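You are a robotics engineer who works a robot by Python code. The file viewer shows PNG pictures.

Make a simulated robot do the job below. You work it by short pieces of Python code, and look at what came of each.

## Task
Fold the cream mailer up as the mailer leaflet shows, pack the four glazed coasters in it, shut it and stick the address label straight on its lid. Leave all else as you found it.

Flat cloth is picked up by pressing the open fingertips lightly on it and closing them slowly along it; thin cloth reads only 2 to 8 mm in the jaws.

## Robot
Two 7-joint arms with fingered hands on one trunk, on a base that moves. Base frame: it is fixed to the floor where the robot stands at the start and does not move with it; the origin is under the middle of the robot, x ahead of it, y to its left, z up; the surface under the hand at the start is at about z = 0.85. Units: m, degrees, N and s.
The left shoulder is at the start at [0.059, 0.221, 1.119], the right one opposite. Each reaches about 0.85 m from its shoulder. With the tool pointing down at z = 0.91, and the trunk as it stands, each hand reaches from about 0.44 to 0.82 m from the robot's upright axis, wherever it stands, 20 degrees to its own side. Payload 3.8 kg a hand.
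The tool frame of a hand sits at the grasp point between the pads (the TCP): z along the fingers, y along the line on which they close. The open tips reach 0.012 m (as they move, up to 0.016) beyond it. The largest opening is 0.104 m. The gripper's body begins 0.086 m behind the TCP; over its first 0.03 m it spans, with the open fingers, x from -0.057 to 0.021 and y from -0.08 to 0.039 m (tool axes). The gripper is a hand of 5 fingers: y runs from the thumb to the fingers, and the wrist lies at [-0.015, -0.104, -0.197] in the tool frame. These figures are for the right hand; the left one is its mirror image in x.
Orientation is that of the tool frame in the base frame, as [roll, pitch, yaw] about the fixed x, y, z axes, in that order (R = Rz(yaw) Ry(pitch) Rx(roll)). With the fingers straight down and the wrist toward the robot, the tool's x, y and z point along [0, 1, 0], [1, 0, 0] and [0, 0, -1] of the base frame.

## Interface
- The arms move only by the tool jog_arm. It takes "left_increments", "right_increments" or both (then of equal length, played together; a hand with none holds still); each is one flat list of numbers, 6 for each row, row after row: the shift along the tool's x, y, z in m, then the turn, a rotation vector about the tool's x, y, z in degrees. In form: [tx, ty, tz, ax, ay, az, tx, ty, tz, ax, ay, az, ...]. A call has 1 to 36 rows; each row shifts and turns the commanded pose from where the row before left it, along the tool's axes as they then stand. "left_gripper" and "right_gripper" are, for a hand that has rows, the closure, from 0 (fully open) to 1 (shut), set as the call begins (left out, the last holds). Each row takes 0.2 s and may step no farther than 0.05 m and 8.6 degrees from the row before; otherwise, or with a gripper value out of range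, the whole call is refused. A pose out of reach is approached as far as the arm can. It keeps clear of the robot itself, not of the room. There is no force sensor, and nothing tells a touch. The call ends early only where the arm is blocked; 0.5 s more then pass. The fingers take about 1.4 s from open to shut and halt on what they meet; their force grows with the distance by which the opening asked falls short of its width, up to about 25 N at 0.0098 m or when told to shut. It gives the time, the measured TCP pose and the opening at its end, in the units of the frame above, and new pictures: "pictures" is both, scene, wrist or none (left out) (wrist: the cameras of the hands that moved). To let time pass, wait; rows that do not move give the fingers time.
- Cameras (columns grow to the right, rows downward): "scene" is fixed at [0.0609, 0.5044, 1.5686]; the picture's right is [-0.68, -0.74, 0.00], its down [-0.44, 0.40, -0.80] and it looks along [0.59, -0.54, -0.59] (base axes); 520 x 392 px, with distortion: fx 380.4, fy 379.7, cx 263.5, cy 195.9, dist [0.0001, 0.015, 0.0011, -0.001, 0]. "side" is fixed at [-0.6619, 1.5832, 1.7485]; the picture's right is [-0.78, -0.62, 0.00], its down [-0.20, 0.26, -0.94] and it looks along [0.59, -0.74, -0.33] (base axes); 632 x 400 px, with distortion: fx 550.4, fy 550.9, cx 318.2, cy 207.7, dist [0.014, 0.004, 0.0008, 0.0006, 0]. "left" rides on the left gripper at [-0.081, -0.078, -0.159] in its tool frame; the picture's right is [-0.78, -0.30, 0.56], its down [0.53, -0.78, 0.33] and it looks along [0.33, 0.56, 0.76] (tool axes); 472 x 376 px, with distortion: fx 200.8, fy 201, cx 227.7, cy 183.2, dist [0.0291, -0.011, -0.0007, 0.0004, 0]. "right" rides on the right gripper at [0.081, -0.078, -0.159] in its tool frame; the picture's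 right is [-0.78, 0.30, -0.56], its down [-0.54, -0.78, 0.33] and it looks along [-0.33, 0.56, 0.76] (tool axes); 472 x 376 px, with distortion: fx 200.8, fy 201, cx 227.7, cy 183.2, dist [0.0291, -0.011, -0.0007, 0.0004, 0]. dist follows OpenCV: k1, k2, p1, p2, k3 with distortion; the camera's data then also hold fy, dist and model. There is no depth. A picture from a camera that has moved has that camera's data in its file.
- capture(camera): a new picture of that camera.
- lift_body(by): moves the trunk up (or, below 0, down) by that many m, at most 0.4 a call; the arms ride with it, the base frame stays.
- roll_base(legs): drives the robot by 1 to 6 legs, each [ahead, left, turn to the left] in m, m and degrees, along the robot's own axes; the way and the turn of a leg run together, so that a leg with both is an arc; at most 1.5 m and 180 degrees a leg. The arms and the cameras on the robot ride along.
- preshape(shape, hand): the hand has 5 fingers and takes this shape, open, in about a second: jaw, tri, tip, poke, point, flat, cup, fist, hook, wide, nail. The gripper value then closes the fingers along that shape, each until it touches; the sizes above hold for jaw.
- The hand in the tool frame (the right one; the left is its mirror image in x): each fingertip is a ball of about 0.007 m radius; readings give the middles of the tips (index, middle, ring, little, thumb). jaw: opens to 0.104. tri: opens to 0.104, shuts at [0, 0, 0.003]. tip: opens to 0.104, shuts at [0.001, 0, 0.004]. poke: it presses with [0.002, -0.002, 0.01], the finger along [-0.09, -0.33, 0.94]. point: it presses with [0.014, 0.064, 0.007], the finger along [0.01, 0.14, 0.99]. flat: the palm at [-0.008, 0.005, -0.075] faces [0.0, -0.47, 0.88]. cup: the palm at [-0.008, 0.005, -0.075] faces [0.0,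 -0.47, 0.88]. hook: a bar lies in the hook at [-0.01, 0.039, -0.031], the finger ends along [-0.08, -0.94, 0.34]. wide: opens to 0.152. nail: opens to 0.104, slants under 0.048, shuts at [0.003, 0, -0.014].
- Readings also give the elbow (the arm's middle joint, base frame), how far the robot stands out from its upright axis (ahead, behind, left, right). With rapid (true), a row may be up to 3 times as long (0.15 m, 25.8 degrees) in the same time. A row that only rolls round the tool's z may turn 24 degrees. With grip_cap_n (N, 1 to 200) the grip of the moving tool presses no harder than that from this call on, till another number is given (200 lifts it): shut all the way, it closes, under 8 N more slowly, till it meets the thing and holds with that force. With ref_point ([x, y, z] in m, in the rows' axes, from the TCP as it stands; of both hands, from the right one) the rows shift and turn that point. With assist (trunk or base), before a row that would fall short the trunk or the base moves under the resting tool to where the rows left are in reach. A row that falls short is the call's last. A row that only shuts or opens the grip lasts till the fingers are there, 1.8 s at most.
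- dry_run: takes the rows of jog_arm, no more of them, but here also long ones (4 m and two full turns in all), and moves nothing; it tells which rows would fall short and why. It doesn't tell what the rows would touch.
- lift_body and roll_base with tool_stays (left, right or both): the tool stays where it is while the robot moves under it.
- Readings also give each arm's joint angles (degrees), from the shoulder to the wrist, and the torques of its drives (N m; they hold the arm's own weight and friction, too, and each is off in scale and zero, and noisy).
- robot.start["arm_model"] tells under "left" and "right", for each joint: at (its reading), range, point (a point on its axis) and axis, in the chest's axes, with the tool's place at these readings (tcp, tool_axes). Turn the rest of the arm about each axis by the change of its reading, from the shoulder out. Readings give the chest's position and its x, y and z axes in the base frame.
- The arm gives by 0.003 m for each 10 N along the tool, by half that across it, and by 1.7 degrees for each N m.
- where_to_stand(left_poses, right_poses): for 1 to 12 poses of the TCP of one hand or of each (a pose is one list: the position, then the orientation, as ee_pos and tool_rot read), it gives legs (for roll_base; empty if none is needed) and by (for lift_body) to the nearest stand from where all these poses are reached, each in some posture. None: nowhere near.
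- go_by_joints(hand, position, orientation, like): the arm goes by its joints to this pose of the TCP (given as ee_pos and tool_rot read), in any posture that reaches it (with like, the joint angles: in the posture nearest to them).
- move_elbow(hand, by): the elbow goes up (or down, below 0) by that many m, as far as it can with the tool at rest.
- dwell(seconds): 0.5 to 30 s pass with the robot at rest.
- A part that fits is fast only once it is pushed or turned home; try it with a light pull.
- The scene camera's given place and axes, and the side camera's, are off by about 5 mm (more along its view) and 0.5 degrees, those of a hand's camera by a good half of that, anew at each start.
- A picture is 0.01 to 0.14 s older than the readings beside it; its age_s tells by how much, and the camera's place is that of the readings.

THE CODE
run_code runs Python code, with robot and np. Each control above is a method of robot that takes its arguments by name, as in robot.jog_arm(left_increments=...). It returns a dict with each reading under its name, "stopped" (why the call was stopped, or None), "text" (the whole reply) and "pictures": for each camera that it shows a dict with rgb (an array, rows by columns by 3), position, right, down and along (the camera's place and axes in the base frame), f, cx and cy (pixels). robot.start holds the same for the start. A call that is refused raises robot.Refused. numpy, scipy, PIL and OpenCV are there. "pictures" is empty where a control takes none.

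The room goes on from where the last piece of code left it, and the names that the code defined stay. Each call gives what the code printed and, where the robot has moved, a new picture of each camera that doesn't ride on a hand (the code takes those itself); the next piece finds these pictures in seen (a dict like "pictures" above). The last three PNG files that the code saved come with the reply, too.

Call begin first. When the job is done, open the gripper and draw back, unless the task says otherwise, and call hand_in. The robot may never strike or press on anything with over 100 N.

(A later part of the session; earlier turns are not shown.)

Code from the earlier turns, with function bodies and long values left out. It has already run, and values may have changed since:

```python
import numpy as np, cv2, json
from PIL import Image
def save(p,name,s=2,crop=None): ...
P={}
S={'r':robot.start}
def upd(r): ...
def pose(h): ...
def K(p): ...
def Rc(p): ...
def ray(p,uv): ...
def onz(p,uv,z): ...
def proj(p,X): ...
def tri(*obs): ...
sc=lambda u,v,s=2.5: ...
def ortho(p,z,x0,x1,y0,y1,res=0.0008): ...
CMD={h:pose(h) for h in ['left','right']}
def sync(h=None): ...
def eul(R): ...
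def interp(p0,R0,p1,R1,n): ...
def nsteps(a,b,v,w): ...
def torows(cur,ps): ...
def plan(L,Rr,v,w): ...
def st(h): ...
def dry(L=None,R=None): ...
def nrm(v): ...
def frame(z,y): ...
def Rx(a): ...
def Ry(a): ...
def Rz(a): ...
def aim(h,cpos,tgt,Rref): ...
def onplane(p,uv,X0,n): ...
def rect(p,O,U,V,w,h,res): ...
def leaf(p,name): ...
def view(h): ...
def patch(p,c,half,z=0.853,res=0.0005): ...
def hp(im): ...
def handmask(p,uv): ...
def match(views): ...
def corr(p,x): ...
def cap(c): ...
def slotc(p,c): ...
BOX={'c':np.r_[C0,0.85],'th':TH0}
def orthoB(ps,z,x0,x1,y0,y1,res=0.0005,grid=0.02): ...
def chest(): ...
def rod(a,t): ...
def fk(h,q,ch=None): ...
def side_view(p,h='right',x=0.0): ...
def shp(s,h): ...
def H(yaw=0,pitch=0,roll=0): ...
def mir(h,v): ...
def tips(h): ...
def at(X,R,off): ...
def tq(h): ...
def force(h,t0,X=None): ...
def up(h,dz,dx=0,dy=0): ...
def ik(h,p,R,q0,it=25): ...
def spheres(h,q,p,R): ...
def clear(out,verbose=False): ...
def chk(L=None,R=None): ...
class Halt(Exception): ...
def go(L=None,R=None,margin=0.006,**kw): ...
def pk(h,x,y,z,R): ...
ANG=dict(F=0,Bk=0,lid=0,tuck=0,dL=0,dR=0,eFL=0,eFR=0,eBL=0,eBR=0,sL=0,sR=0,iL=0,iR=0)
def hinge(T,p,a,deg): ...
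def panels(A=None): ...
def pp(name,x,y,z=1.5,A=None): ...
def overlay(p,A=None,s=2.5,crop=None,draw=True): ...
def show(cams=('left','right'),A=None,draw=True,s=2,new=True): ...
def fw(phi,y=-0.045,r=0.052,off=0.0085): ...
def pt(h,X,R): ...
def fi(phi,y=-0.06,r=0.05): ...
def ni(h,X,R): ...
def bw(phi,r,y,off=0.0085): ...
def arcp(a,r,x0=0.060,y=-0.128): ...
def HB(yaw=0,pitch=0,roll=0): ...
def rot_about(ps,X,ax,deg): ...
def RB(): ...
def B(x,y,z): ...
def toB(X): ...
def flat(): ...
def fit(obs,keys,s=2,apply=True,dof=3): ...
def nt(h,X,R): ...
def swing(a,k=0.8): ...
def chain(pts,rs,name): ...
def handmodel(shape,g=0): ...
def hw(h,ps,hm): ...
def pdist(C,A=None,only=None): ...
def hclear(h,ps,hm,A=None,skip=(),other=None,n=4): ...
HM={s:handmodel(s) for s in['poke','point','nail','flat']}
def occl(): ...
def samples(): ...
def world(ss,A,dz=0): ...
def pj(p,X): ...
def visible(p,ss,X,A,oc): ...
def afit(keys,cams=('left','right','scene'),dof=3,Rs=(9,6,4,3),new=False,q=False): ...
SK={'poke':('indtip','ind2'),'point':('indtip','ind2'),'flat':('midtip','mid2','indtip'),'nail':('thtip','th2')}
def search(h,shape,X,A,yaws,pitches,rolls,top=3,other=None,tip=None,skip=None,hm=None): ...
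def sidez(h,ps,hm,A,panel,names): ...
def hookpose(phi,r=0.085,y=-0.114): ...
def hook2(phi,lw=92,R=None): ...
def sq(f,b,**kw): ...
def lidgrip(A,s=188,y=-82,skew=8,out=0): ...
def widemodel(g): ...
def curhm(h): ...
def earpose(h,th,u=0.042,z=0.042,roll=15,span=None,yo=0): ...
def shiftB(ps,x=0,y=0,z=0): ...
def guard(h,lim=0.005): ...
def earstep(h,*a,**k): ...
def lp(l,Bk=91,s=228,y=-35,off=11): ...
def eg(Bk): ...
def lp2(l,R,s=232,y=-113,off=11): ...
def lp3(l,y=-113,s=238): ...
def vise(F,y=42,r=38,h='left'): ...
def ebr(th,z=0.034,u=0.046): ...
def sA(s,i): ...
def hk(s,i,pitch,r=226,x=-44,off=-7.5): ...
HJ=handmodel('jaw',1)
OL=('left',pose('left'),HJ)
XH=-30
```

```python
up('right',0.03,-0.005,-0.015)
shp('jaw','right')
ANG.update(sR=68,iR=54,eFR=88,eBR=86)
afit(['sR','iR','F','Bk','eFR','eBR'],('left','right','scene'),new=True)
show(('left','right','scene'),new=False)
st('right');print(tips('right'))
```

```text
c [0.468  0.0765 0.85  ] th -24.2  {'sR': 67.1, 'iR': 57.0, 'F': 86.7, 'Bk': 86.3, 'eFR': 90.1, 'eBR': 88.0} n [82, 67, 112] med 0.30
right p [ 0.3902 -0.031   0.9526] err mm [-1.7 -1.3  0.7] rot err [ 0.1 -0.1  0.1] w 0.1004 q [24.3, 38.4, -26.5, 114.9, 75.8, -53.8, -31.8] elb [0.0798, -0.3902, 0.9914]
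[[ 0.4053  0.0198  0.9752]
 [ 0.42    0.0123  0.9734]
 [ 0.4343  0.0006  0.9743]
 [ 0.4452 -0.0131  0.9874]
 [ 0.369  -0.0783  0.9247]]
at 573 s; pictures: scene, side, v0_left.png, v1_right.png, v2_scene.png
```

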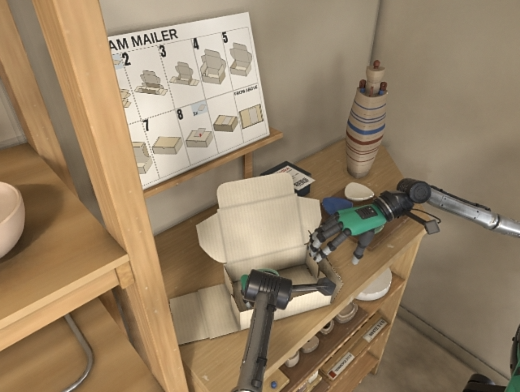

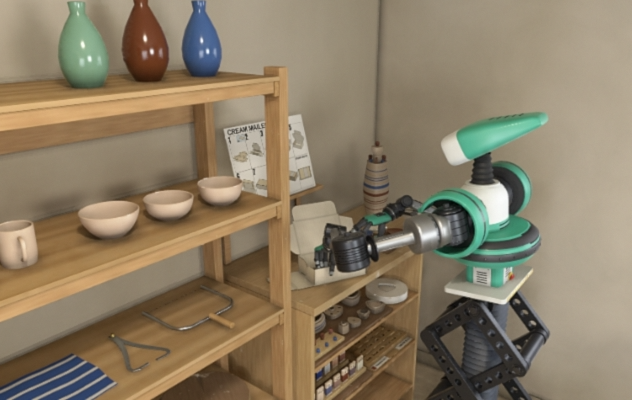

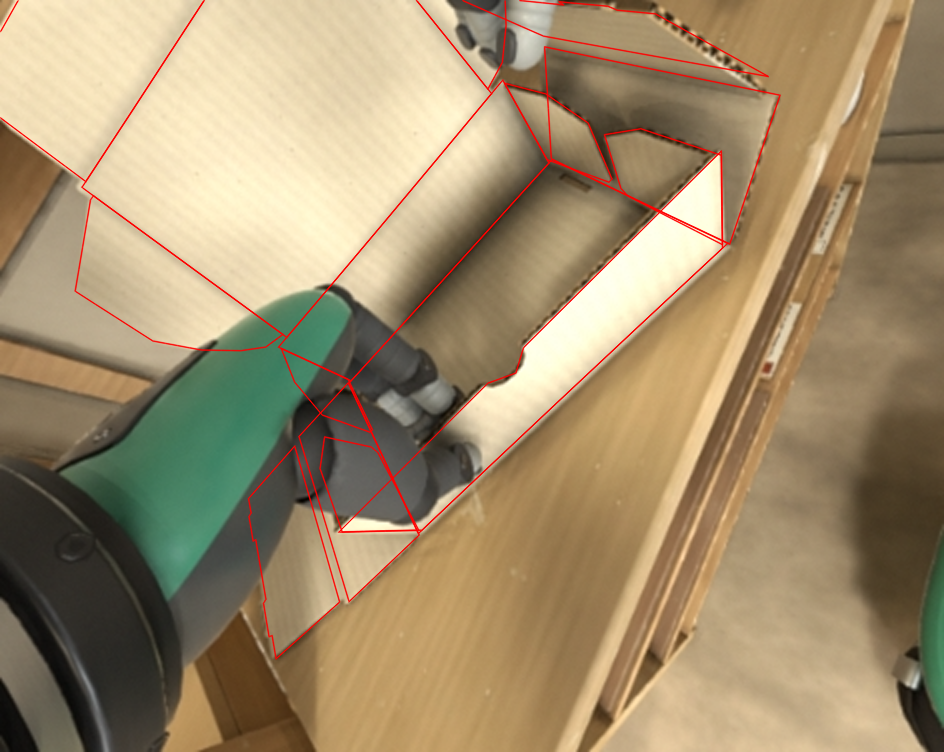

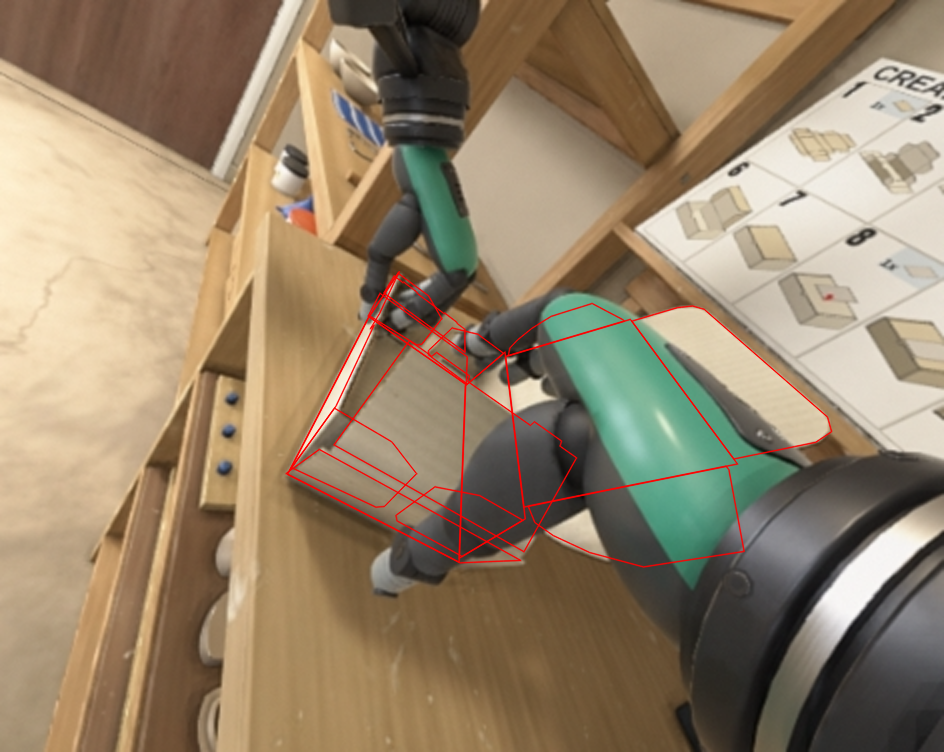

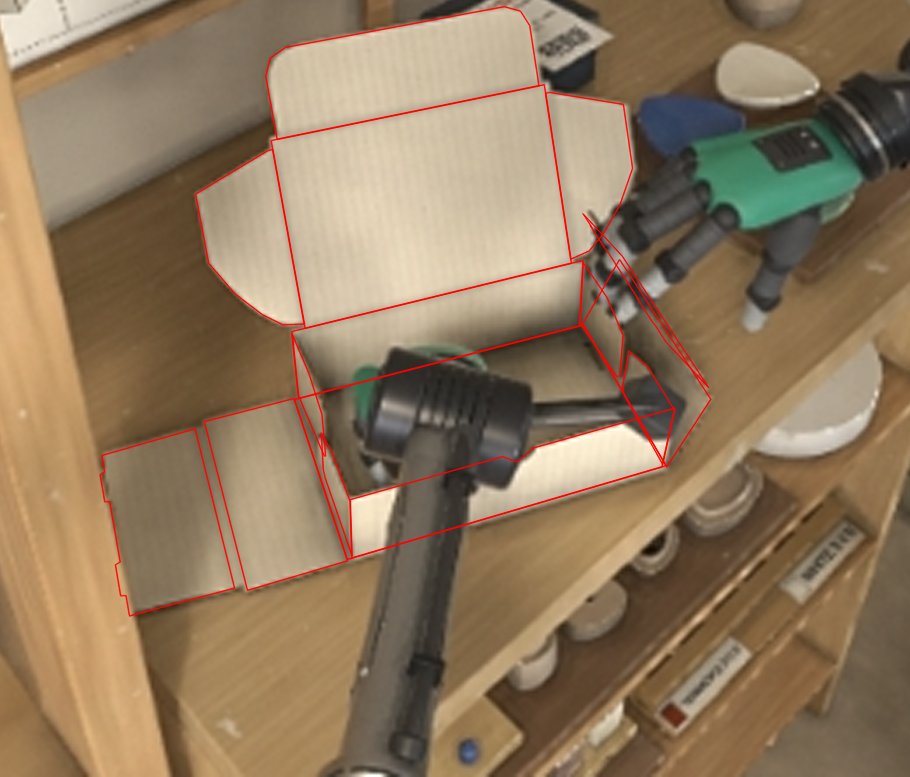

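```python
go(R=up('right',0.03,-0.005,-0.012))
go(gr=0.5,cap=12)
def ttips(h):
    p,R=pose(h);return (tips(h)-p)@R
print(np.round(ttips('right')*1000,1),S['r']['right_opening'] if 'right_opening' in S['r'] else [k for k in S['r']])
def roll(h,s,i,r,pitch,tt,x=-12,off=-7.0):
    n='R' if h=='right' else 'L';sg=-1 if h=='right' else 1
    A={'s'+n:s,'i'+n:i}
    f=(tt[0]+tt[1])/2;f=np.array([0,f[1],f[2]])
    R=HB(-90*sg,pitch);ps=at(pp('i'+n,x,sg*(177+r),off,A),R,f)
    return ps,A
TT=ttips('right');HJ5=handmodel('jaw',0.5);OL=('left',pose('left'),HJ)
for s,i,r,p in [(67,57,45,25),(80,60,45,25),(90,62,45,25),(90,75,45,25),(90,90,45,22),(90,105,45,18),(90,120,45,12),(90,135,42,6)]:
    ps,A=roll('right',s,i,r,p,TT)
    th=toB(ps[0]+ps[1]@TT[4]);fi=toB(ps[0]+ps[1]@TT[1])
    print(s,i,p,'th',np.round(th*1000),'mid',np.round(fi*1000),hclear('right',ps,HJ5,A,('indtip','midtip','ringtip','ind2','mid2','ring2'),OL,3))
```

```text
right p [ 0.3854 -0.0426  0.983 ] err mm [-1.5 -0.9  1.1] rot err [ 0.1 -0.1 -0. ] w 0.1026 q [25.5, 40.9, -23.8, 118.1, 77.9, -56.4, -28.8] elb [0.0812, -0.4044, 1.0007]
right p [ 0.3859 -0.0428  0.983 ] err mm [-1.  -1.1  1.1] rot err [ 0.1 -0.1 -0. ] w 0.0531 q [25.5, 40.8, -23.8, 117.9, 78.0, -56.4, -28.9] elb [0.0837, -0.3993, 1.0009]
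[[  5.9  33.1   4.4]
 [-10.5  33.8   4.2]
 [-27.7  34.    1. ]
 [-42.1  35.5 -13.6]
 [  0.5 -33.6   2.8]] ['stopped', 'text', 't', 'left_ee_pos', 'left_tool_rot', 'left_width', 'left_shape', 'left_fingertips', 'left_joint angles', 'left_joint torques', 'left_elbow', 'right_ee_pos', 'right_tool_rot', 'right_width', 'right_shape', 'right_fingertips', 'right_joint angles', 'right_joint torques', 'right_elbow', "right joints allow a turn about the tool's z of", 'trunk travel left (down, up)', 'robot x, y, heading', 'stands out', 'chest position', 'chest axes', 'pictures']
67 57 25 th [ -12. -175.   81.] mid [  -2. -113.  108.] [(13.9, 'iR', 'mid1'), (40.0, 'sR', 'thtip'), (52.3, 'dR', 'littip')]
80 60 25 th [ -12. -149.   78.] mid [ -2. -87. 105.] [(17.6, 'iR', 'littip'), (25.4, 'sR', 'thtip'), (41.2, 'eFR', 'thtip')]
90 62 25 th [ -12. -130.   71.] mid [ -1. -69.  98.] [(14.9, 'sR', 'thtip'), (17.3, 'iR', 'thtip'), (22.3, 'eFR', 'thtip')]
90 75 25 th [ -12. -124.   62.] mid [ -2. -63.  89.] [(7.0, 'sR', 'thtip'), (12.6, 'eFR', 'thtip'), (13.3, 'iR', 'thtip')]
90 90 22 th [ -12. -121.   53.] mid [ -1. -58.  77.] [(3.9, 'sR', 'thtip'), (7.1, 'eFR', 'thtip'), (13.7, 'iR', 'th2')]
90 105 18 th [ -12. -121.   45.] mid [ -1. -57.  65.] [(4.1, 'sR', 'thtip'), (7.2, 'eFR', 'thtip'), (14.1, 'iR', 'littip')]
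90 120 12 th [ -12. -125.   40.] mid [ -1. -59.  52.] [(7.6, 'sR', 'thtip'), (10.7, 'eFR', 'thtip'), (12.3, 'iR', 'littip')]
90 135 6 th [ -12. -133.   37.] mid [ -1. -66.  43.] [(10.1, 'iR', 'littip'), (15.6, 'sR', 'thtip'), (18.7, 'eFR', 'thtip')]
at 576 s; pictures: scene, side
```

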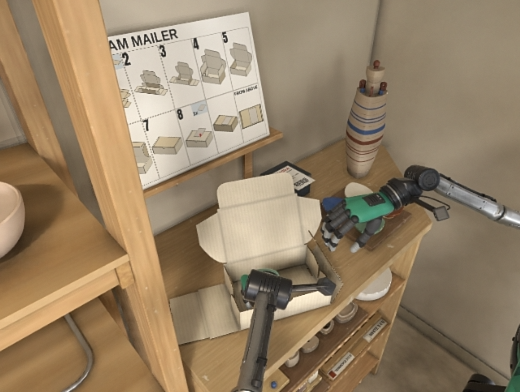

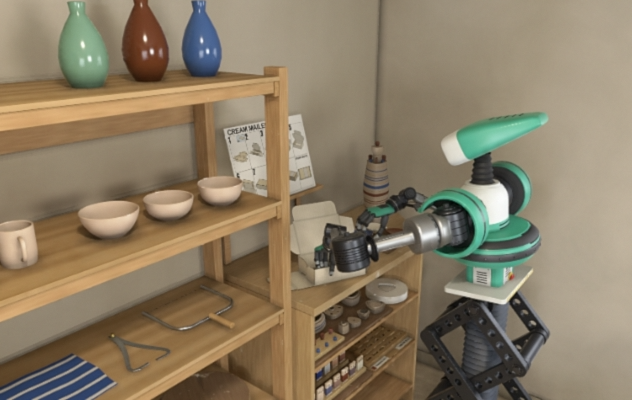

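```python
go(R=[roll('right',67,57,45,25,TT,off=-22)[0]],v=0.03)
go(R=[roll('right',*a,TT)[0] for a in [(67,57,45,25),(80,60,45,25),(90,62,45,25),(90,75,45,25),(90,90,45,22),(90,103,45,19)]],v=0.015,w=5)
ANG.update(sR=90,iR=103)
afit(['sR','iR','F','Bk'],('left','right','scene'),new=True)
show(('left','right','scene'),new=False)
```

```text
right p [ 0.3911 -0.0639  0.9574] err mm [-1.  -1.   1.7] rot err [-0.1 -0.3  0.3] w 0.0528 q [22.3, 42.6, -22.5, 115.8, 79.8, -54.8, -33.5] elb [0.0681, -0.4077, 1.0003]
right p [ 0.4203 -0.0018  0.9108] err mm [ 0.3 -1.   1.4] rot err [-0.1 -0.3  0.2] w 0.0528 q [31.9, 31.1, -35.0, 104.7, 66.0, -56.3, -28.3] elb [0.1141, -0.3547, 0.9899]
c [0.4672 0.0761 0.85  ] th -24.6  {'sR': 92.0, 'iR': 98.8, 'F': 87.1, 'Bk': 85.9} n [62, 86, 98] med 0.42
at 579 s; pictures: scene, side, v0_left.png, v1_right.png, v2_scene.png
```

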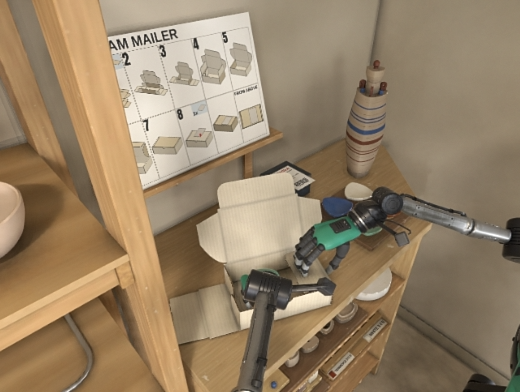

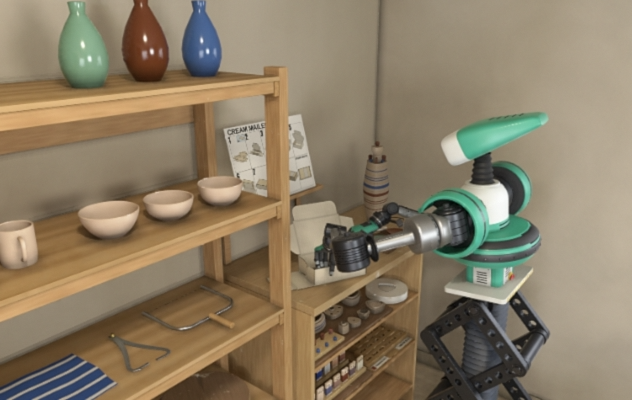

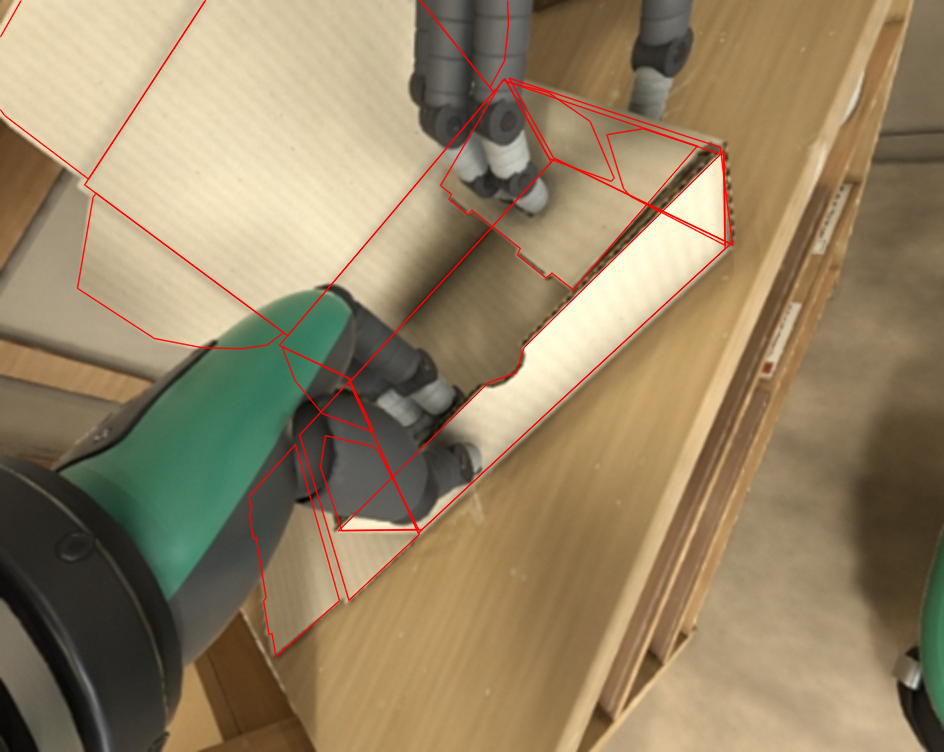

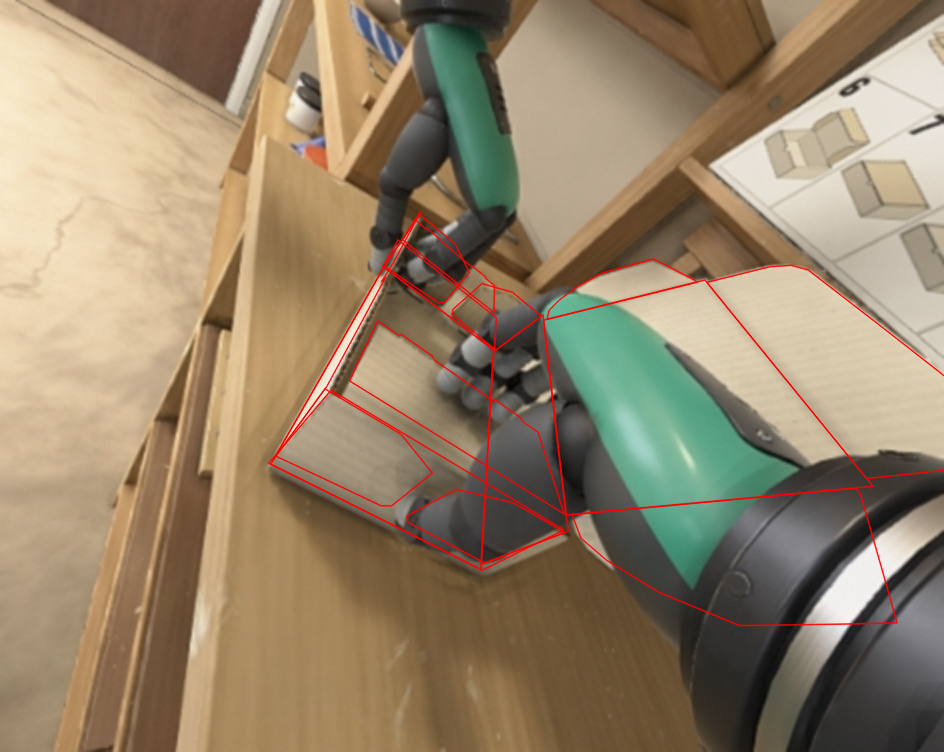

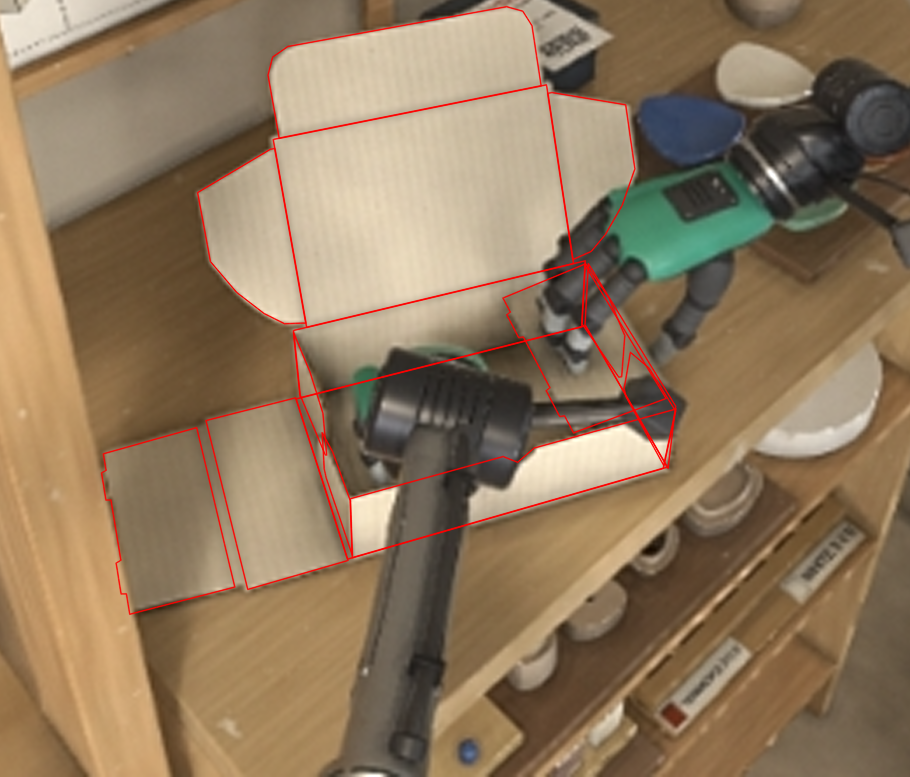

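```python
def roll2(h,i,r,pitch,yth=117.0,x=-12,s=91):
    n='R' if h=='right' else 'L';sg=-1 if h=='right' else 1
    A={'s'+n:s,'i'+n:i};X=pp('i'+n,x,sg*(177+r),-7,A);yb=abs(toB(X)[1])
    d=(yth/1000-yb)/np.cos(np.radians(pitch));g=np.clip(1-(d-0.0145)/0.104,0,1)
    return at(X,HB(-90*sg,pitch),[0,d/2,0.004]),g,A,d
for a in [(112,45,15),(120,45,12),(128,44,9),(136,43,6),(144,42,4),(152,41,2),(160,40,1),(168,39,0),(174,38,0),(179,38,0)]:
    ps,g,A,d=roll2('right',*a);print(a,np.round(toB(ps[0])*1000),round(g,2),round(d*1000),hclear('right',ps,handmodel('jaw',g),A,('indtip','midtip','ringtip','ind2','mid2','ring2','thtip'),OL,2))
for a in [(112,45,15),(120,45,12),(128,44,9),(136,43,6),(144,42,4),(152,41,2)]:
    ps,g,A,d=roll2('right',*a);go(R=ps,gr=g,v=0.012,w=4,cap=12,q=True);guard('right')
st('right');ANG.update(sR=91,iR=150)
show(('left','scene'))
```

```text
(112, 45, 15) [-12. -88.  54.] 0.54 62 [(3.4, 'sR', 'th2'), (5.6, 'eFR', 'th2')]
(120, 45, 12) [-12. -88.  49.] 0.56 60 [(2.9, 'sR', 'th2'), (5.2, 'eFR', 'th2')]
(128, 44, 9) [-12. -90.  45.] 0.6 56 [(2.5, 'sR', 'th2'), (4.8, 'eFR', 'th2')]
(136, 43, 6) [-12. -92.  42.] 0.64 52 [(2.0, 'sR', 'th2'), (4.3, 'eFR', 'th2')]
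(144, 42, 4) [-12. -94.  39.] 0.68 47 [(1.7, 'sR', 'th2'), (4.1, 'eFR', 'th2')]
(152, 41, 2) [-12. -96.  36.] 0.73 43 [(1.5, 'sR', 'th2'), (3.9, 'eFR', 'th2')]
(160, 40, 1) [-12. -98.  34.] 0.78 38 [(1.4, 'sR', 'th2'), (3.6, 'iR', 'littip')]
(168, 39, 0) [ -12. -101.   32.] 0.83 32 [(1.4, 'iR', 'littip'), (1.4, 'sR', 'th2')]
(174, 38, 0) [ -12. -103.   31.] 0.87 28 [(-0.5, 'iR', 'littip'), (1.5, 'sR', 'th2')]
(179, 38, 0) [ -12. -104.   30.] 0.9 25 [(-2.0, 'iR', 'littip'), (1.5, 'sR', 'th2')]
right p [ 0.4158 -0.0062  0.888 ] err mm [-0.5 -0.1  2. ] rot err [-0.2 -0.2  0.3] w 0.0314 q [41.2, 27.5, -42.8, 99.9, 57.2, -70.7, -18.9] elb [0.1499, -0.3319, 1.001]
at 584 s; pictures: scene, side, v0_left.png, v1_scene.png
```

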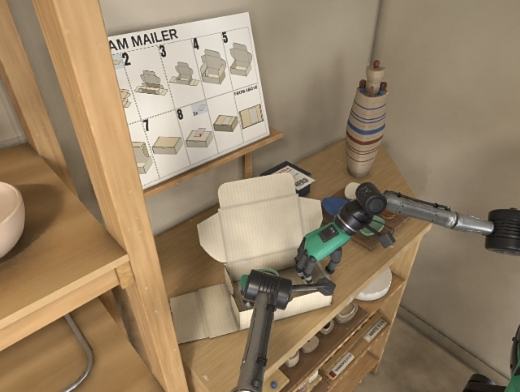

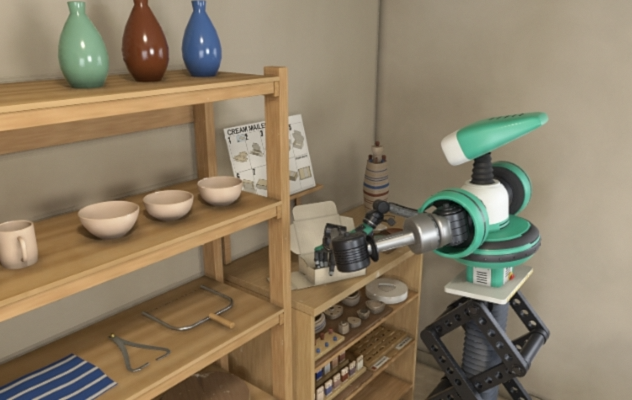

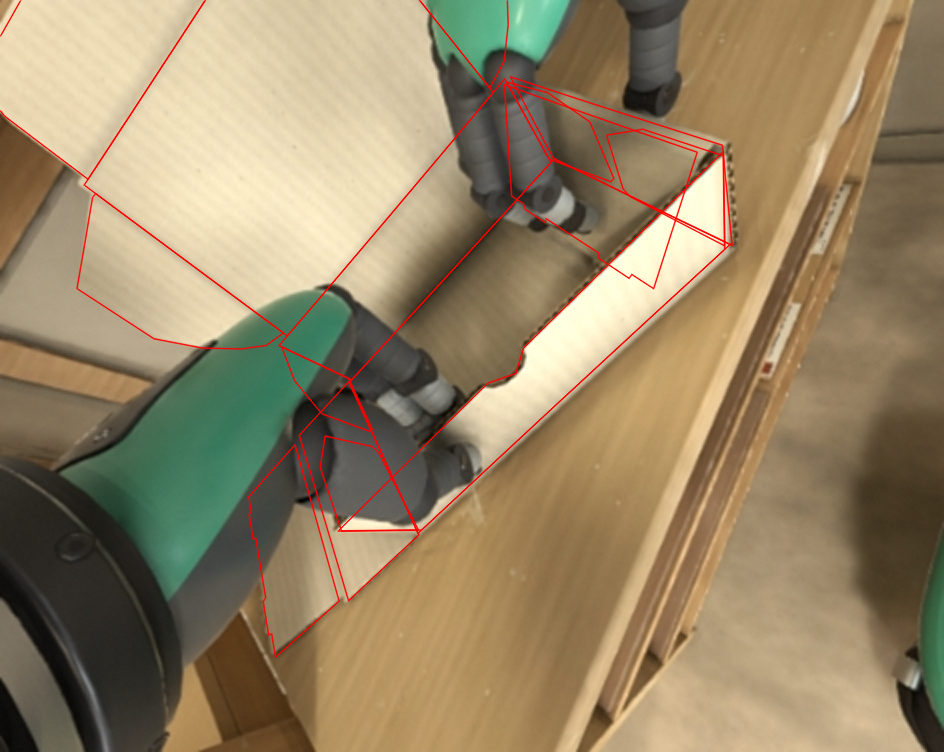

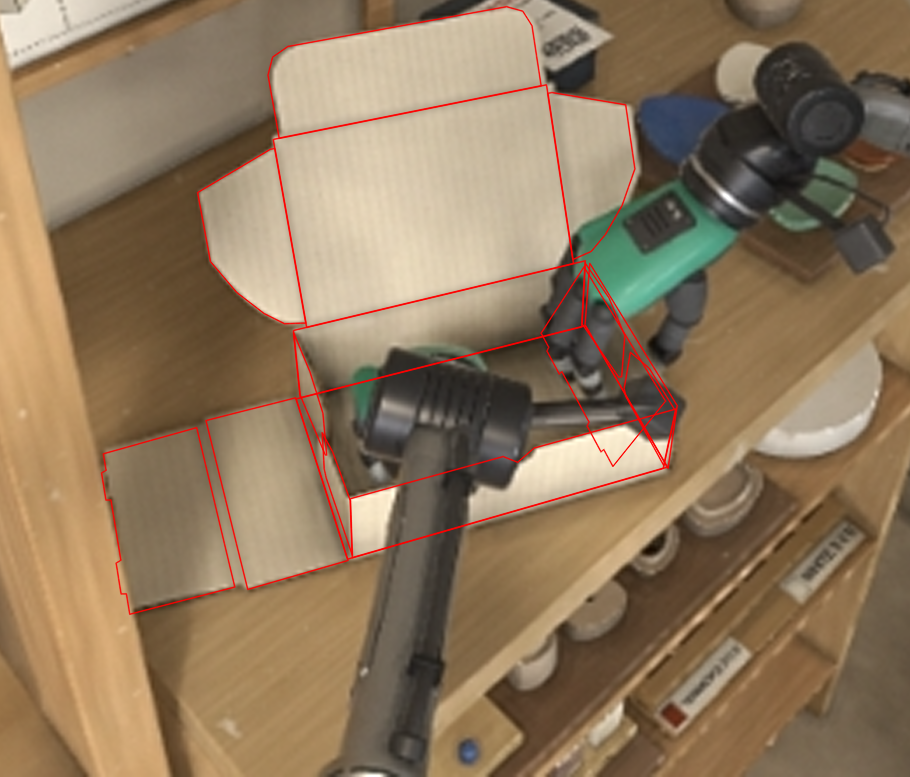

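```python
for k,a in enumerate([(160,40,1),(168,39,0),(174,38,0),(179,38,0)]):
    ps,g,A,d=roll2('right',*a,yth=116.5);ps=(ps[0]+np.array([0,0,-0.001]),Rz(1.5*(k+1))@ps[1]);go(R=ps,gr=g,v=0.012,w=4,cap=15,q=True);guard('right');print(a,S['r']['right_width'],np.round(ttips('right')[:,1]*1000,1))
go(gr=1,cap=15);print(np.round(ttips('right')[:,1]*1000,1))
ANG.update(sR=90,iR=180)
show(('left','right','scene'))
```

```text
(160, 40, 1) 0.0245 [ 19.   18.4  17.5  17.6 -14.1]
(168, 39, 0) 0.0224 [ 18.6  17.5  17.2  17.1 -12.4]
right p [ 0.4143 -0.011   0.8857] err mm [0.8 1.2 5.6] rot err [ 0.4 -0.4 -0.1] w 0.0213 q [42.4, 27.5, -43.2, 98.0, 60.3, -72.3, -23.6] elb [0.1569, -0.3337, 1.008]
Traceback (most recent call last):
  File "code108", line 2, in <module>
    ps,g,A,d=roll2('right',*a,yth=116.5);ps=(ps[0]+np.array([0,0,-0.001]),Rz(1.5*(k+1))@ps[1]);go(R=ps,gr=g,v=0.012,w=4,cap=15,q=True);guard('right');print(a,S['r']['right_width'],np.round(ttips('right')[:,1]*1000,1))
                                                                                                                                       ~~~~~^^^^^^^^^
  File "code83", line 4, in guard
    if e>lim: st(h);raise Halt('guard %s %.4f'%(h,e))
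                    ^^^^^^^^^^^^^^^^^^^^^^^^^^^^^^^^^
Halt: guard right 0.0058
at 586 s; pictures: scene, side
```

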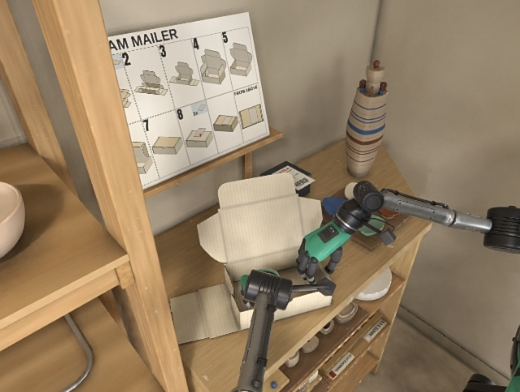

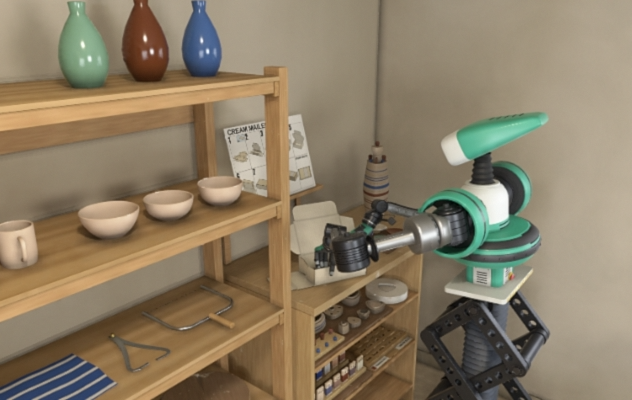

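```python
p,R=CMD['right'];go(R=(p+np.array([0,0,0.006]),R),v=0.01)
print(np.round(ttips('right')*1000,1), np.round([toB(t)*1000 for t in tips('right')],1))
ANG.update(sR=90,iR=163)
cap('left');cap('right')
im=overlay(P['left'],None,5,(230,20,390,160),False);Image.fromarray(im).save('a.png')
im=overlay(P['left'],None,5,(230,20,390,160),True);Image.fromarray(im).save('b.png')
im=overlay(P['right'],None,4,(110,100,330,320),False);Image.fromarray(im).save('c.png')
```

```text
right p [ 0.4123 -0.0117  0.888 ] err mm [-1.2  0.5  1.9] rot err [ 0.2 -0.2 -0.1] w 0.0207 q [42.5, 27.7, -43.2, 98.5, 60.4, -72.9, -23.1] elb [0.1532, -0.334, 1.0065]
[[  6.   19.7   3.5]
 [-10.7  18.2   2.7]
 [-27.2  15.7  -1.7]
 [-42.6  17.1 -12.1]
 [  1.2 -11.6   2.4]] [[ -20.8  -83.5   34.6]
 [  -4.1  -83.7   35.4]
 [  12.6  -84.9   39.8]
 [  27.8  -82.3   50.2]
 [ -13.6 -114.3   35.6]]
at 587 s; pictures: scene, side, a.png, b.png, c.png
```

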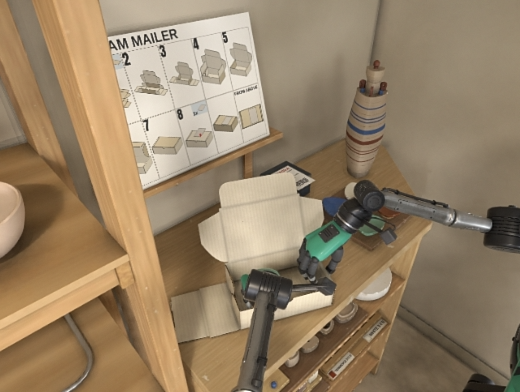

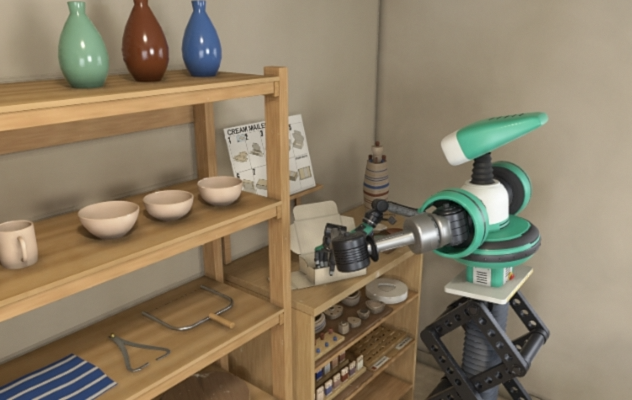

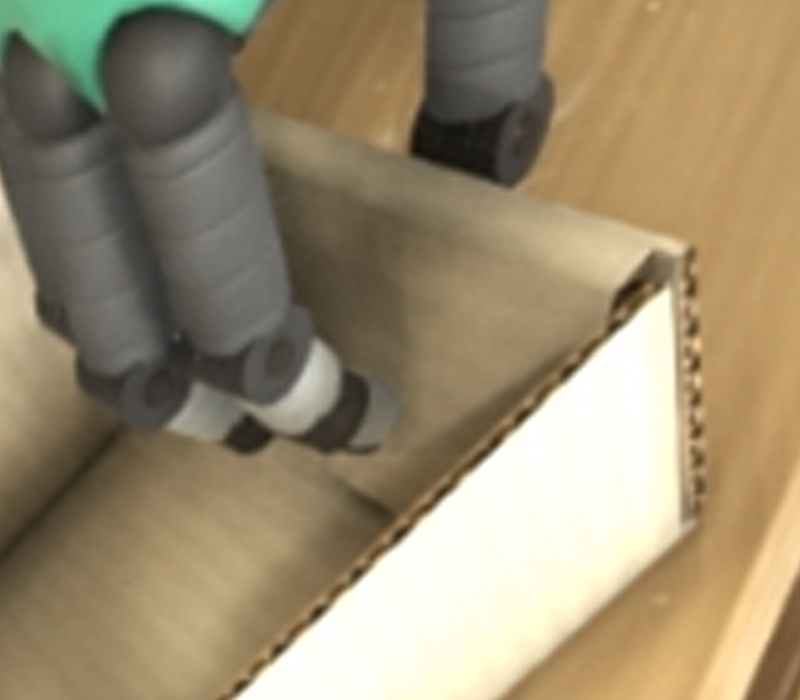

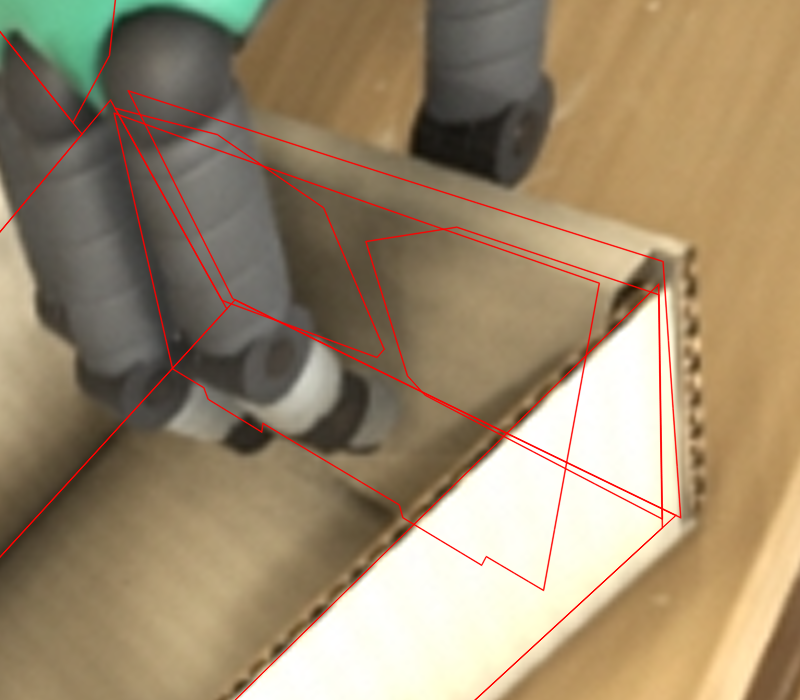

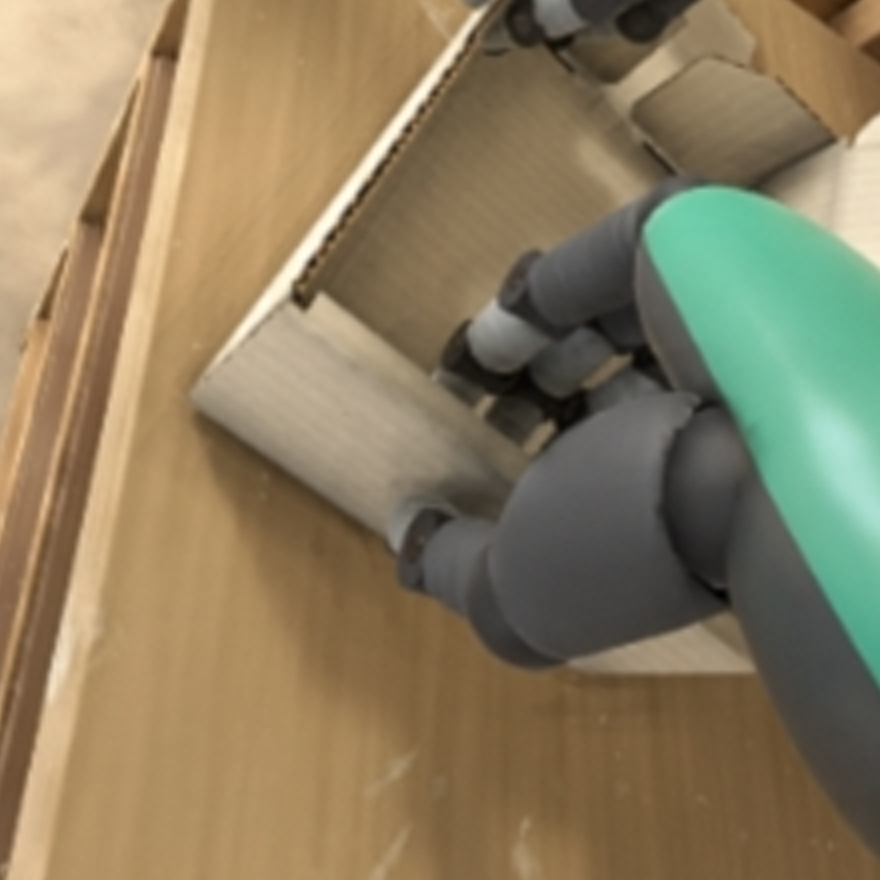

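```python
p,R=CMD['right'];go(R=(p+np.array([0,0,0.002]),R),v=0.01)
go(gr=1,cap=25)
print(np.round(ttips('right')*1000,1), np.round([toB(t)*1000 for t in tips('right')],1))
upd(robot.dwell(seconds=1));st('right')
cap('left')
im=overlay(P['left'],None,5,(230,20,390,160),False);Image.fromarray(im).save('a.png')
```

```text
right p [ 0.411  -0.0119  0.889 ] err mm [-2.5  0.3  0.9] rot err [ 0.  -0.2 -0.1] w 0.0204 q [42.8, 27.6, -43.1, 98.5, 60.4, -73.2, -23.1] elb [0.1553, -0.3357, 1.0066]
right p [ 0.4108 -0.0118  0.8892] err mm [-2.7  0.4  1.1] rot err [ 0.  -0.2 -0.2] w 0.0185 q [42.8, 27.6, -43.1, 98.6, 60.4, -73.1, -23.0] elb [0.1551, -0.3346, 1.0058]
[[  5.8  18.1   3.9]
 [-11.2  16.4   2.6]
 [-26.8  14.9  -1.7]
 [-42.4  14.6 -11.5]
 [  1.2 -11.6   2.4]] [[ -21.8  -85.7   35.3]
 [  -4.7  -86.2   36.7]
 [  10.9  -86.5   41. ]
 [  26.5  -85.6   50.9]
 [ -15.  -115.    36.8]]
right p [ 0.4108 -0.0119  0.889 ] err mm [-2.7  0.3  0.9] rot err [ 0.  -0.2 -0.1] w 0.0183 q [42.8, 27.7, -43.1, 98.5, 60.4, -73.1, -23.1] elb [0.1551, -0.3346, 1.0058]
at 589 s; pictures: scene, side, a.png
```

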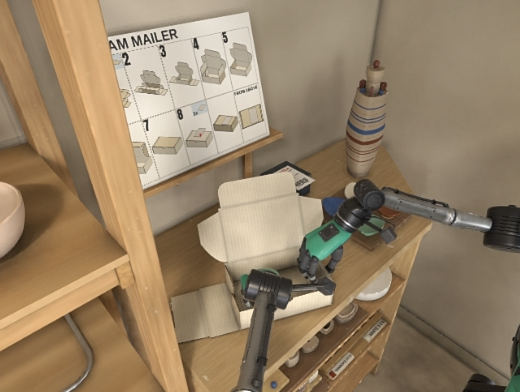

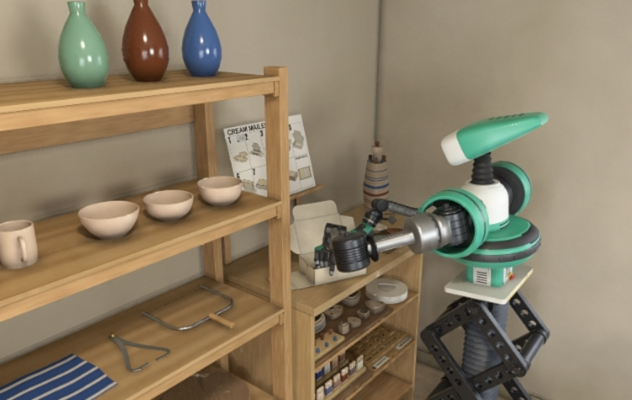

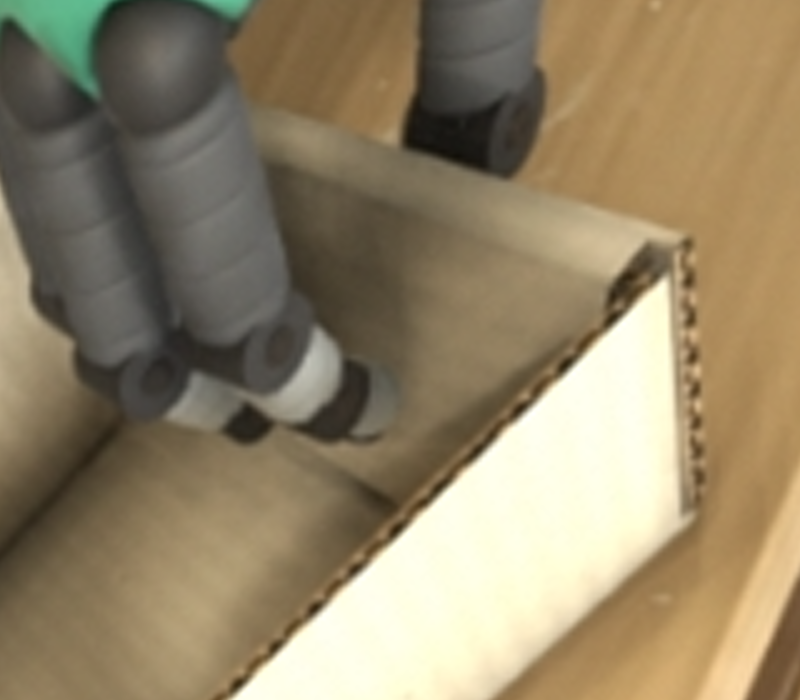

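```python
Rr=HB(93,0)
go(R=(B(-0.012,-0.0965,0.037),Rr),gr=0.70,v=0.01,cap=25)
go(R=(B(-0.012,-0.0955,0.0175),Rr),v=0.012);guard('right')
print(np.round([toB(t)*1000 for t in tips('right')],1))
cap('left');Image.fromarray(overlay(P['left'],None,5,(230,20,390,160),False)).save('a.png')
for g,y in[(0.78,-0.099),(0.86,-0.102),(1,-0.103)]:
    go(R=(B(-0.012,y,0.0185),Rr),gr=g,v=0.008,cap=25);print(np.round([toB(t)*1000 for t in tips('right')],1)[:,1])
upd(robot.dwell(seconds=1));st('right')
cap('left');Image.fromarray(overlay(P['left'],None,5,(230,20,390,160),False)).save('b.png')
```

```text
right p [ 0.4155 -0.0071  0.8889] err mm [-0.6 -0.4  1.9] rot err [ 0.1 -0.4  0.4] w 0.0252 q [43.0, 26.8, -43.5, 97.9, 59.3, -72.8, -21.9] elb [0.1573, -0.3292, 1.007]
right p [ 0.4154 -0.0062  0.869 ] err mm [-1.1 -0.4  1.5] rot err [ 0.1 -0.3  0.4] w 0.0351 q [41.7, 26.5, -44.2, 96.3, 58.6, -70.6, -23.3] elb [0.1517, -0.3286, 1.0026]
[[ -19.9  -70.7   14.9]
 [  -3.3  -70.5   14.3]
 [  13.7  -71.5   18.9]
 [  27.5  -69.    30.9]
 [ -12.6 -119.2   15.2]]
right p [ 0.4138 -0.0109  0.8696] err mm [-1.2 -2.   1.1] rot err [ 0.1 -0.4  0.4] w 0.029 q [41.3, 27.2, -43.9, 97.0, 58.8, -70.7, -23.4] elb [0.1532, -0.3322, 1.0042]
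[ -79.4  -79.   -80.9  -76.3 -114.7]
right p [ 0.4134 -0.0131  0.8684] err mm [-0.4 -1.4 -0.1] rot err [ 0.1 -0.4  0.4] w 0.0208 q [40.9, 27.6, -43.7, 97.5, 59.0, -70.6, -23.5] elb [0.1469, -0.3315, 1.0036]
[ -86.3  -86.3  -86.4  -82.4 -113.4]
right p [ 0.413  -0.0151  0.8683] err mm [-0.4 -2.5 -0.2] rot err [-0.  -0.3  0.3] w 0.014 q [40.8, 27.8, -43.7, 97.6, 59.0, -70.7, -23.4] elb [0.1504, -0.3308, 1.0031]
[ -93.1  -92.6  -91.6  -90.1 -111.1]
right p [ 0.4129 -0.0147  0.8684] err mm [-0.5 -2.1 -0.1] rot err [ 0.  -0.2  0.4] w 0.0099 q [40.8, 27.8, -43.7, 97.6, 59.0, -70.7, -23.5] elb [0.1494, -0.3357, 1.0005]
at 594 s; pictures: scene, side, a.png, b.png
```

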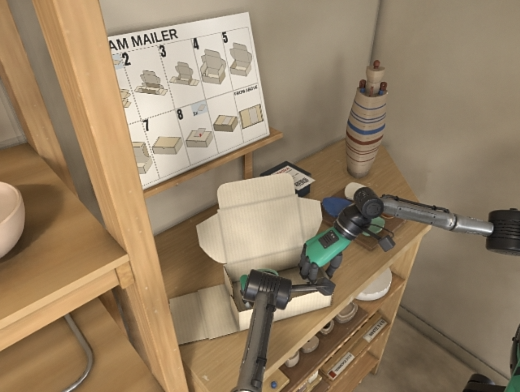

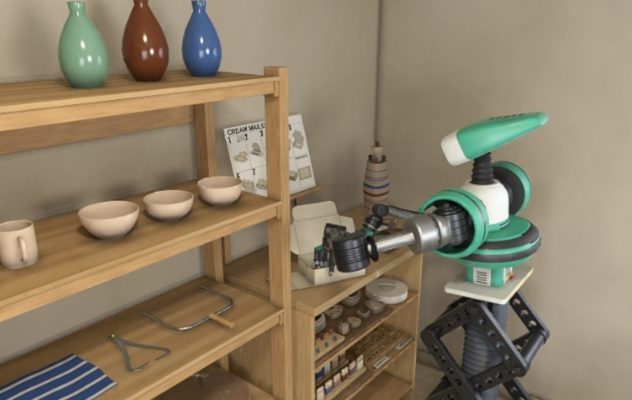

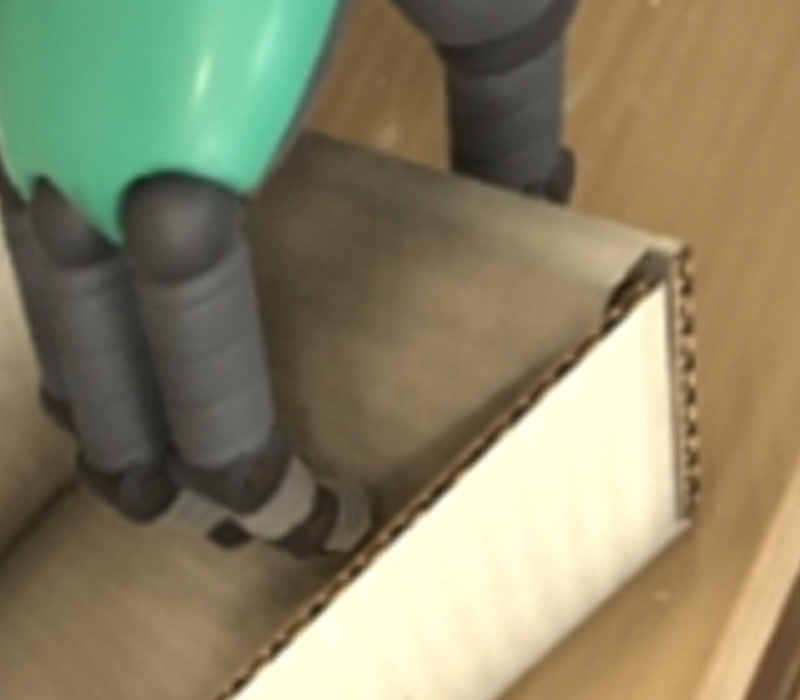

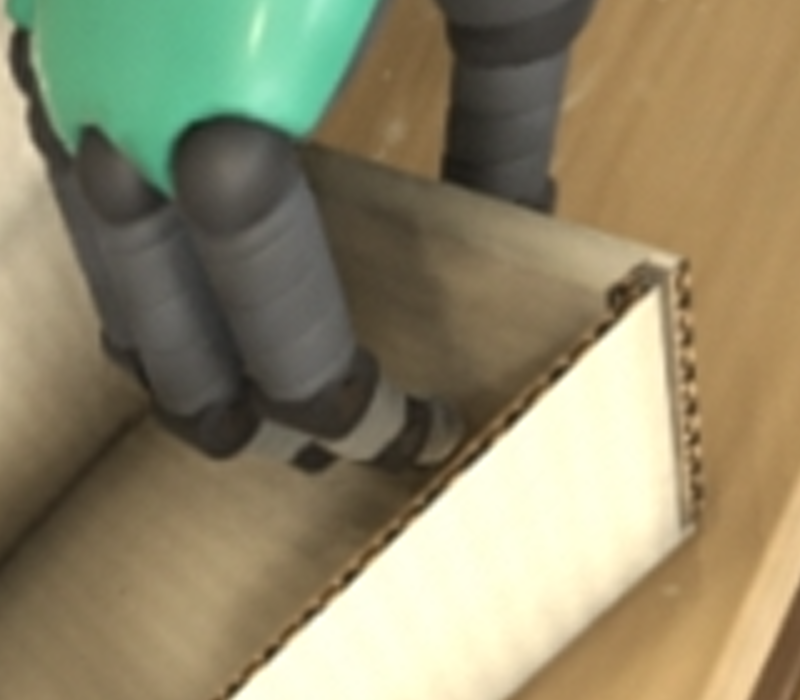

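```python
upd(robot.dwell(seconds=2));st('right');print(np.round(ttips('right')*1000,1));print(np.round(ttips('left')*1000,1))
go(gr=0.72,cap=25)
cap('left');Image.fromarray(overlay(P['left'],None,5,(230,20,390,160),False)).save('a.png')
go(R=(B(-0.012,-0.103,0.095),Rr),v=0.025)
ANG.update(sR=90,iR=180)
cap('left');Image.fromarray(overlay(P['left'],None,5,(230,20,390,160),False)).save('b.png')
cap('scene');Image.fromarray(overlay(P['scene'],None,7,(230,220,360,330),False)).save('c.png')
```

```text
right p [ 0.4126 -0.0151  0.8681] err mm [-0.8 -2.5 -0.4] rot err [-0.  -0.1  0.7] w 0.01 q [40.9, 27.8, -43.7, 97.6, 59.2, -70.8, -23.6] elb [0.1494, -0.3357, 1.0005]
[[  4.9  12.3   2.6]
 [-11.4  11.    3. ]
 [-27.   11.3  -1.1]
 [-43.3  11.  -11.6]
 [ -0.3  -7.3   0.9]]
[[ -9.5   3.9   3.3]
 [ 11.    1.5   3.8]
 [ 27.3   0.3  -1.9]
 [ 42.3   2.5 -11.9]
 [ -0.9  -9.9   3.6]]
right p [ 0.4126 -0.0133  0.8698] err mm [-0.8 -0.7  1.3] rot err [-0.  -0.1  0.3] w 0.0292 q [40.9, 27.8, -43.7, 97.7, 59.1, -70.7, -23.4] elb [0.1494, -0.3357, 1.0005]
right p [ 0.4113 -0.0141  0.945 ] err mm [-2.1 -1.5  0. ] rot err [-0.  -0.1  0.3] w 0.0293 q [47.2, 27.8, -40.9, 102.3, 62.3, -79.4, -18.0] elb [0.1703, -0.3349, 1.0244]
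at 599 s; pictures: scene, side, a.png, b.png, c.png
```

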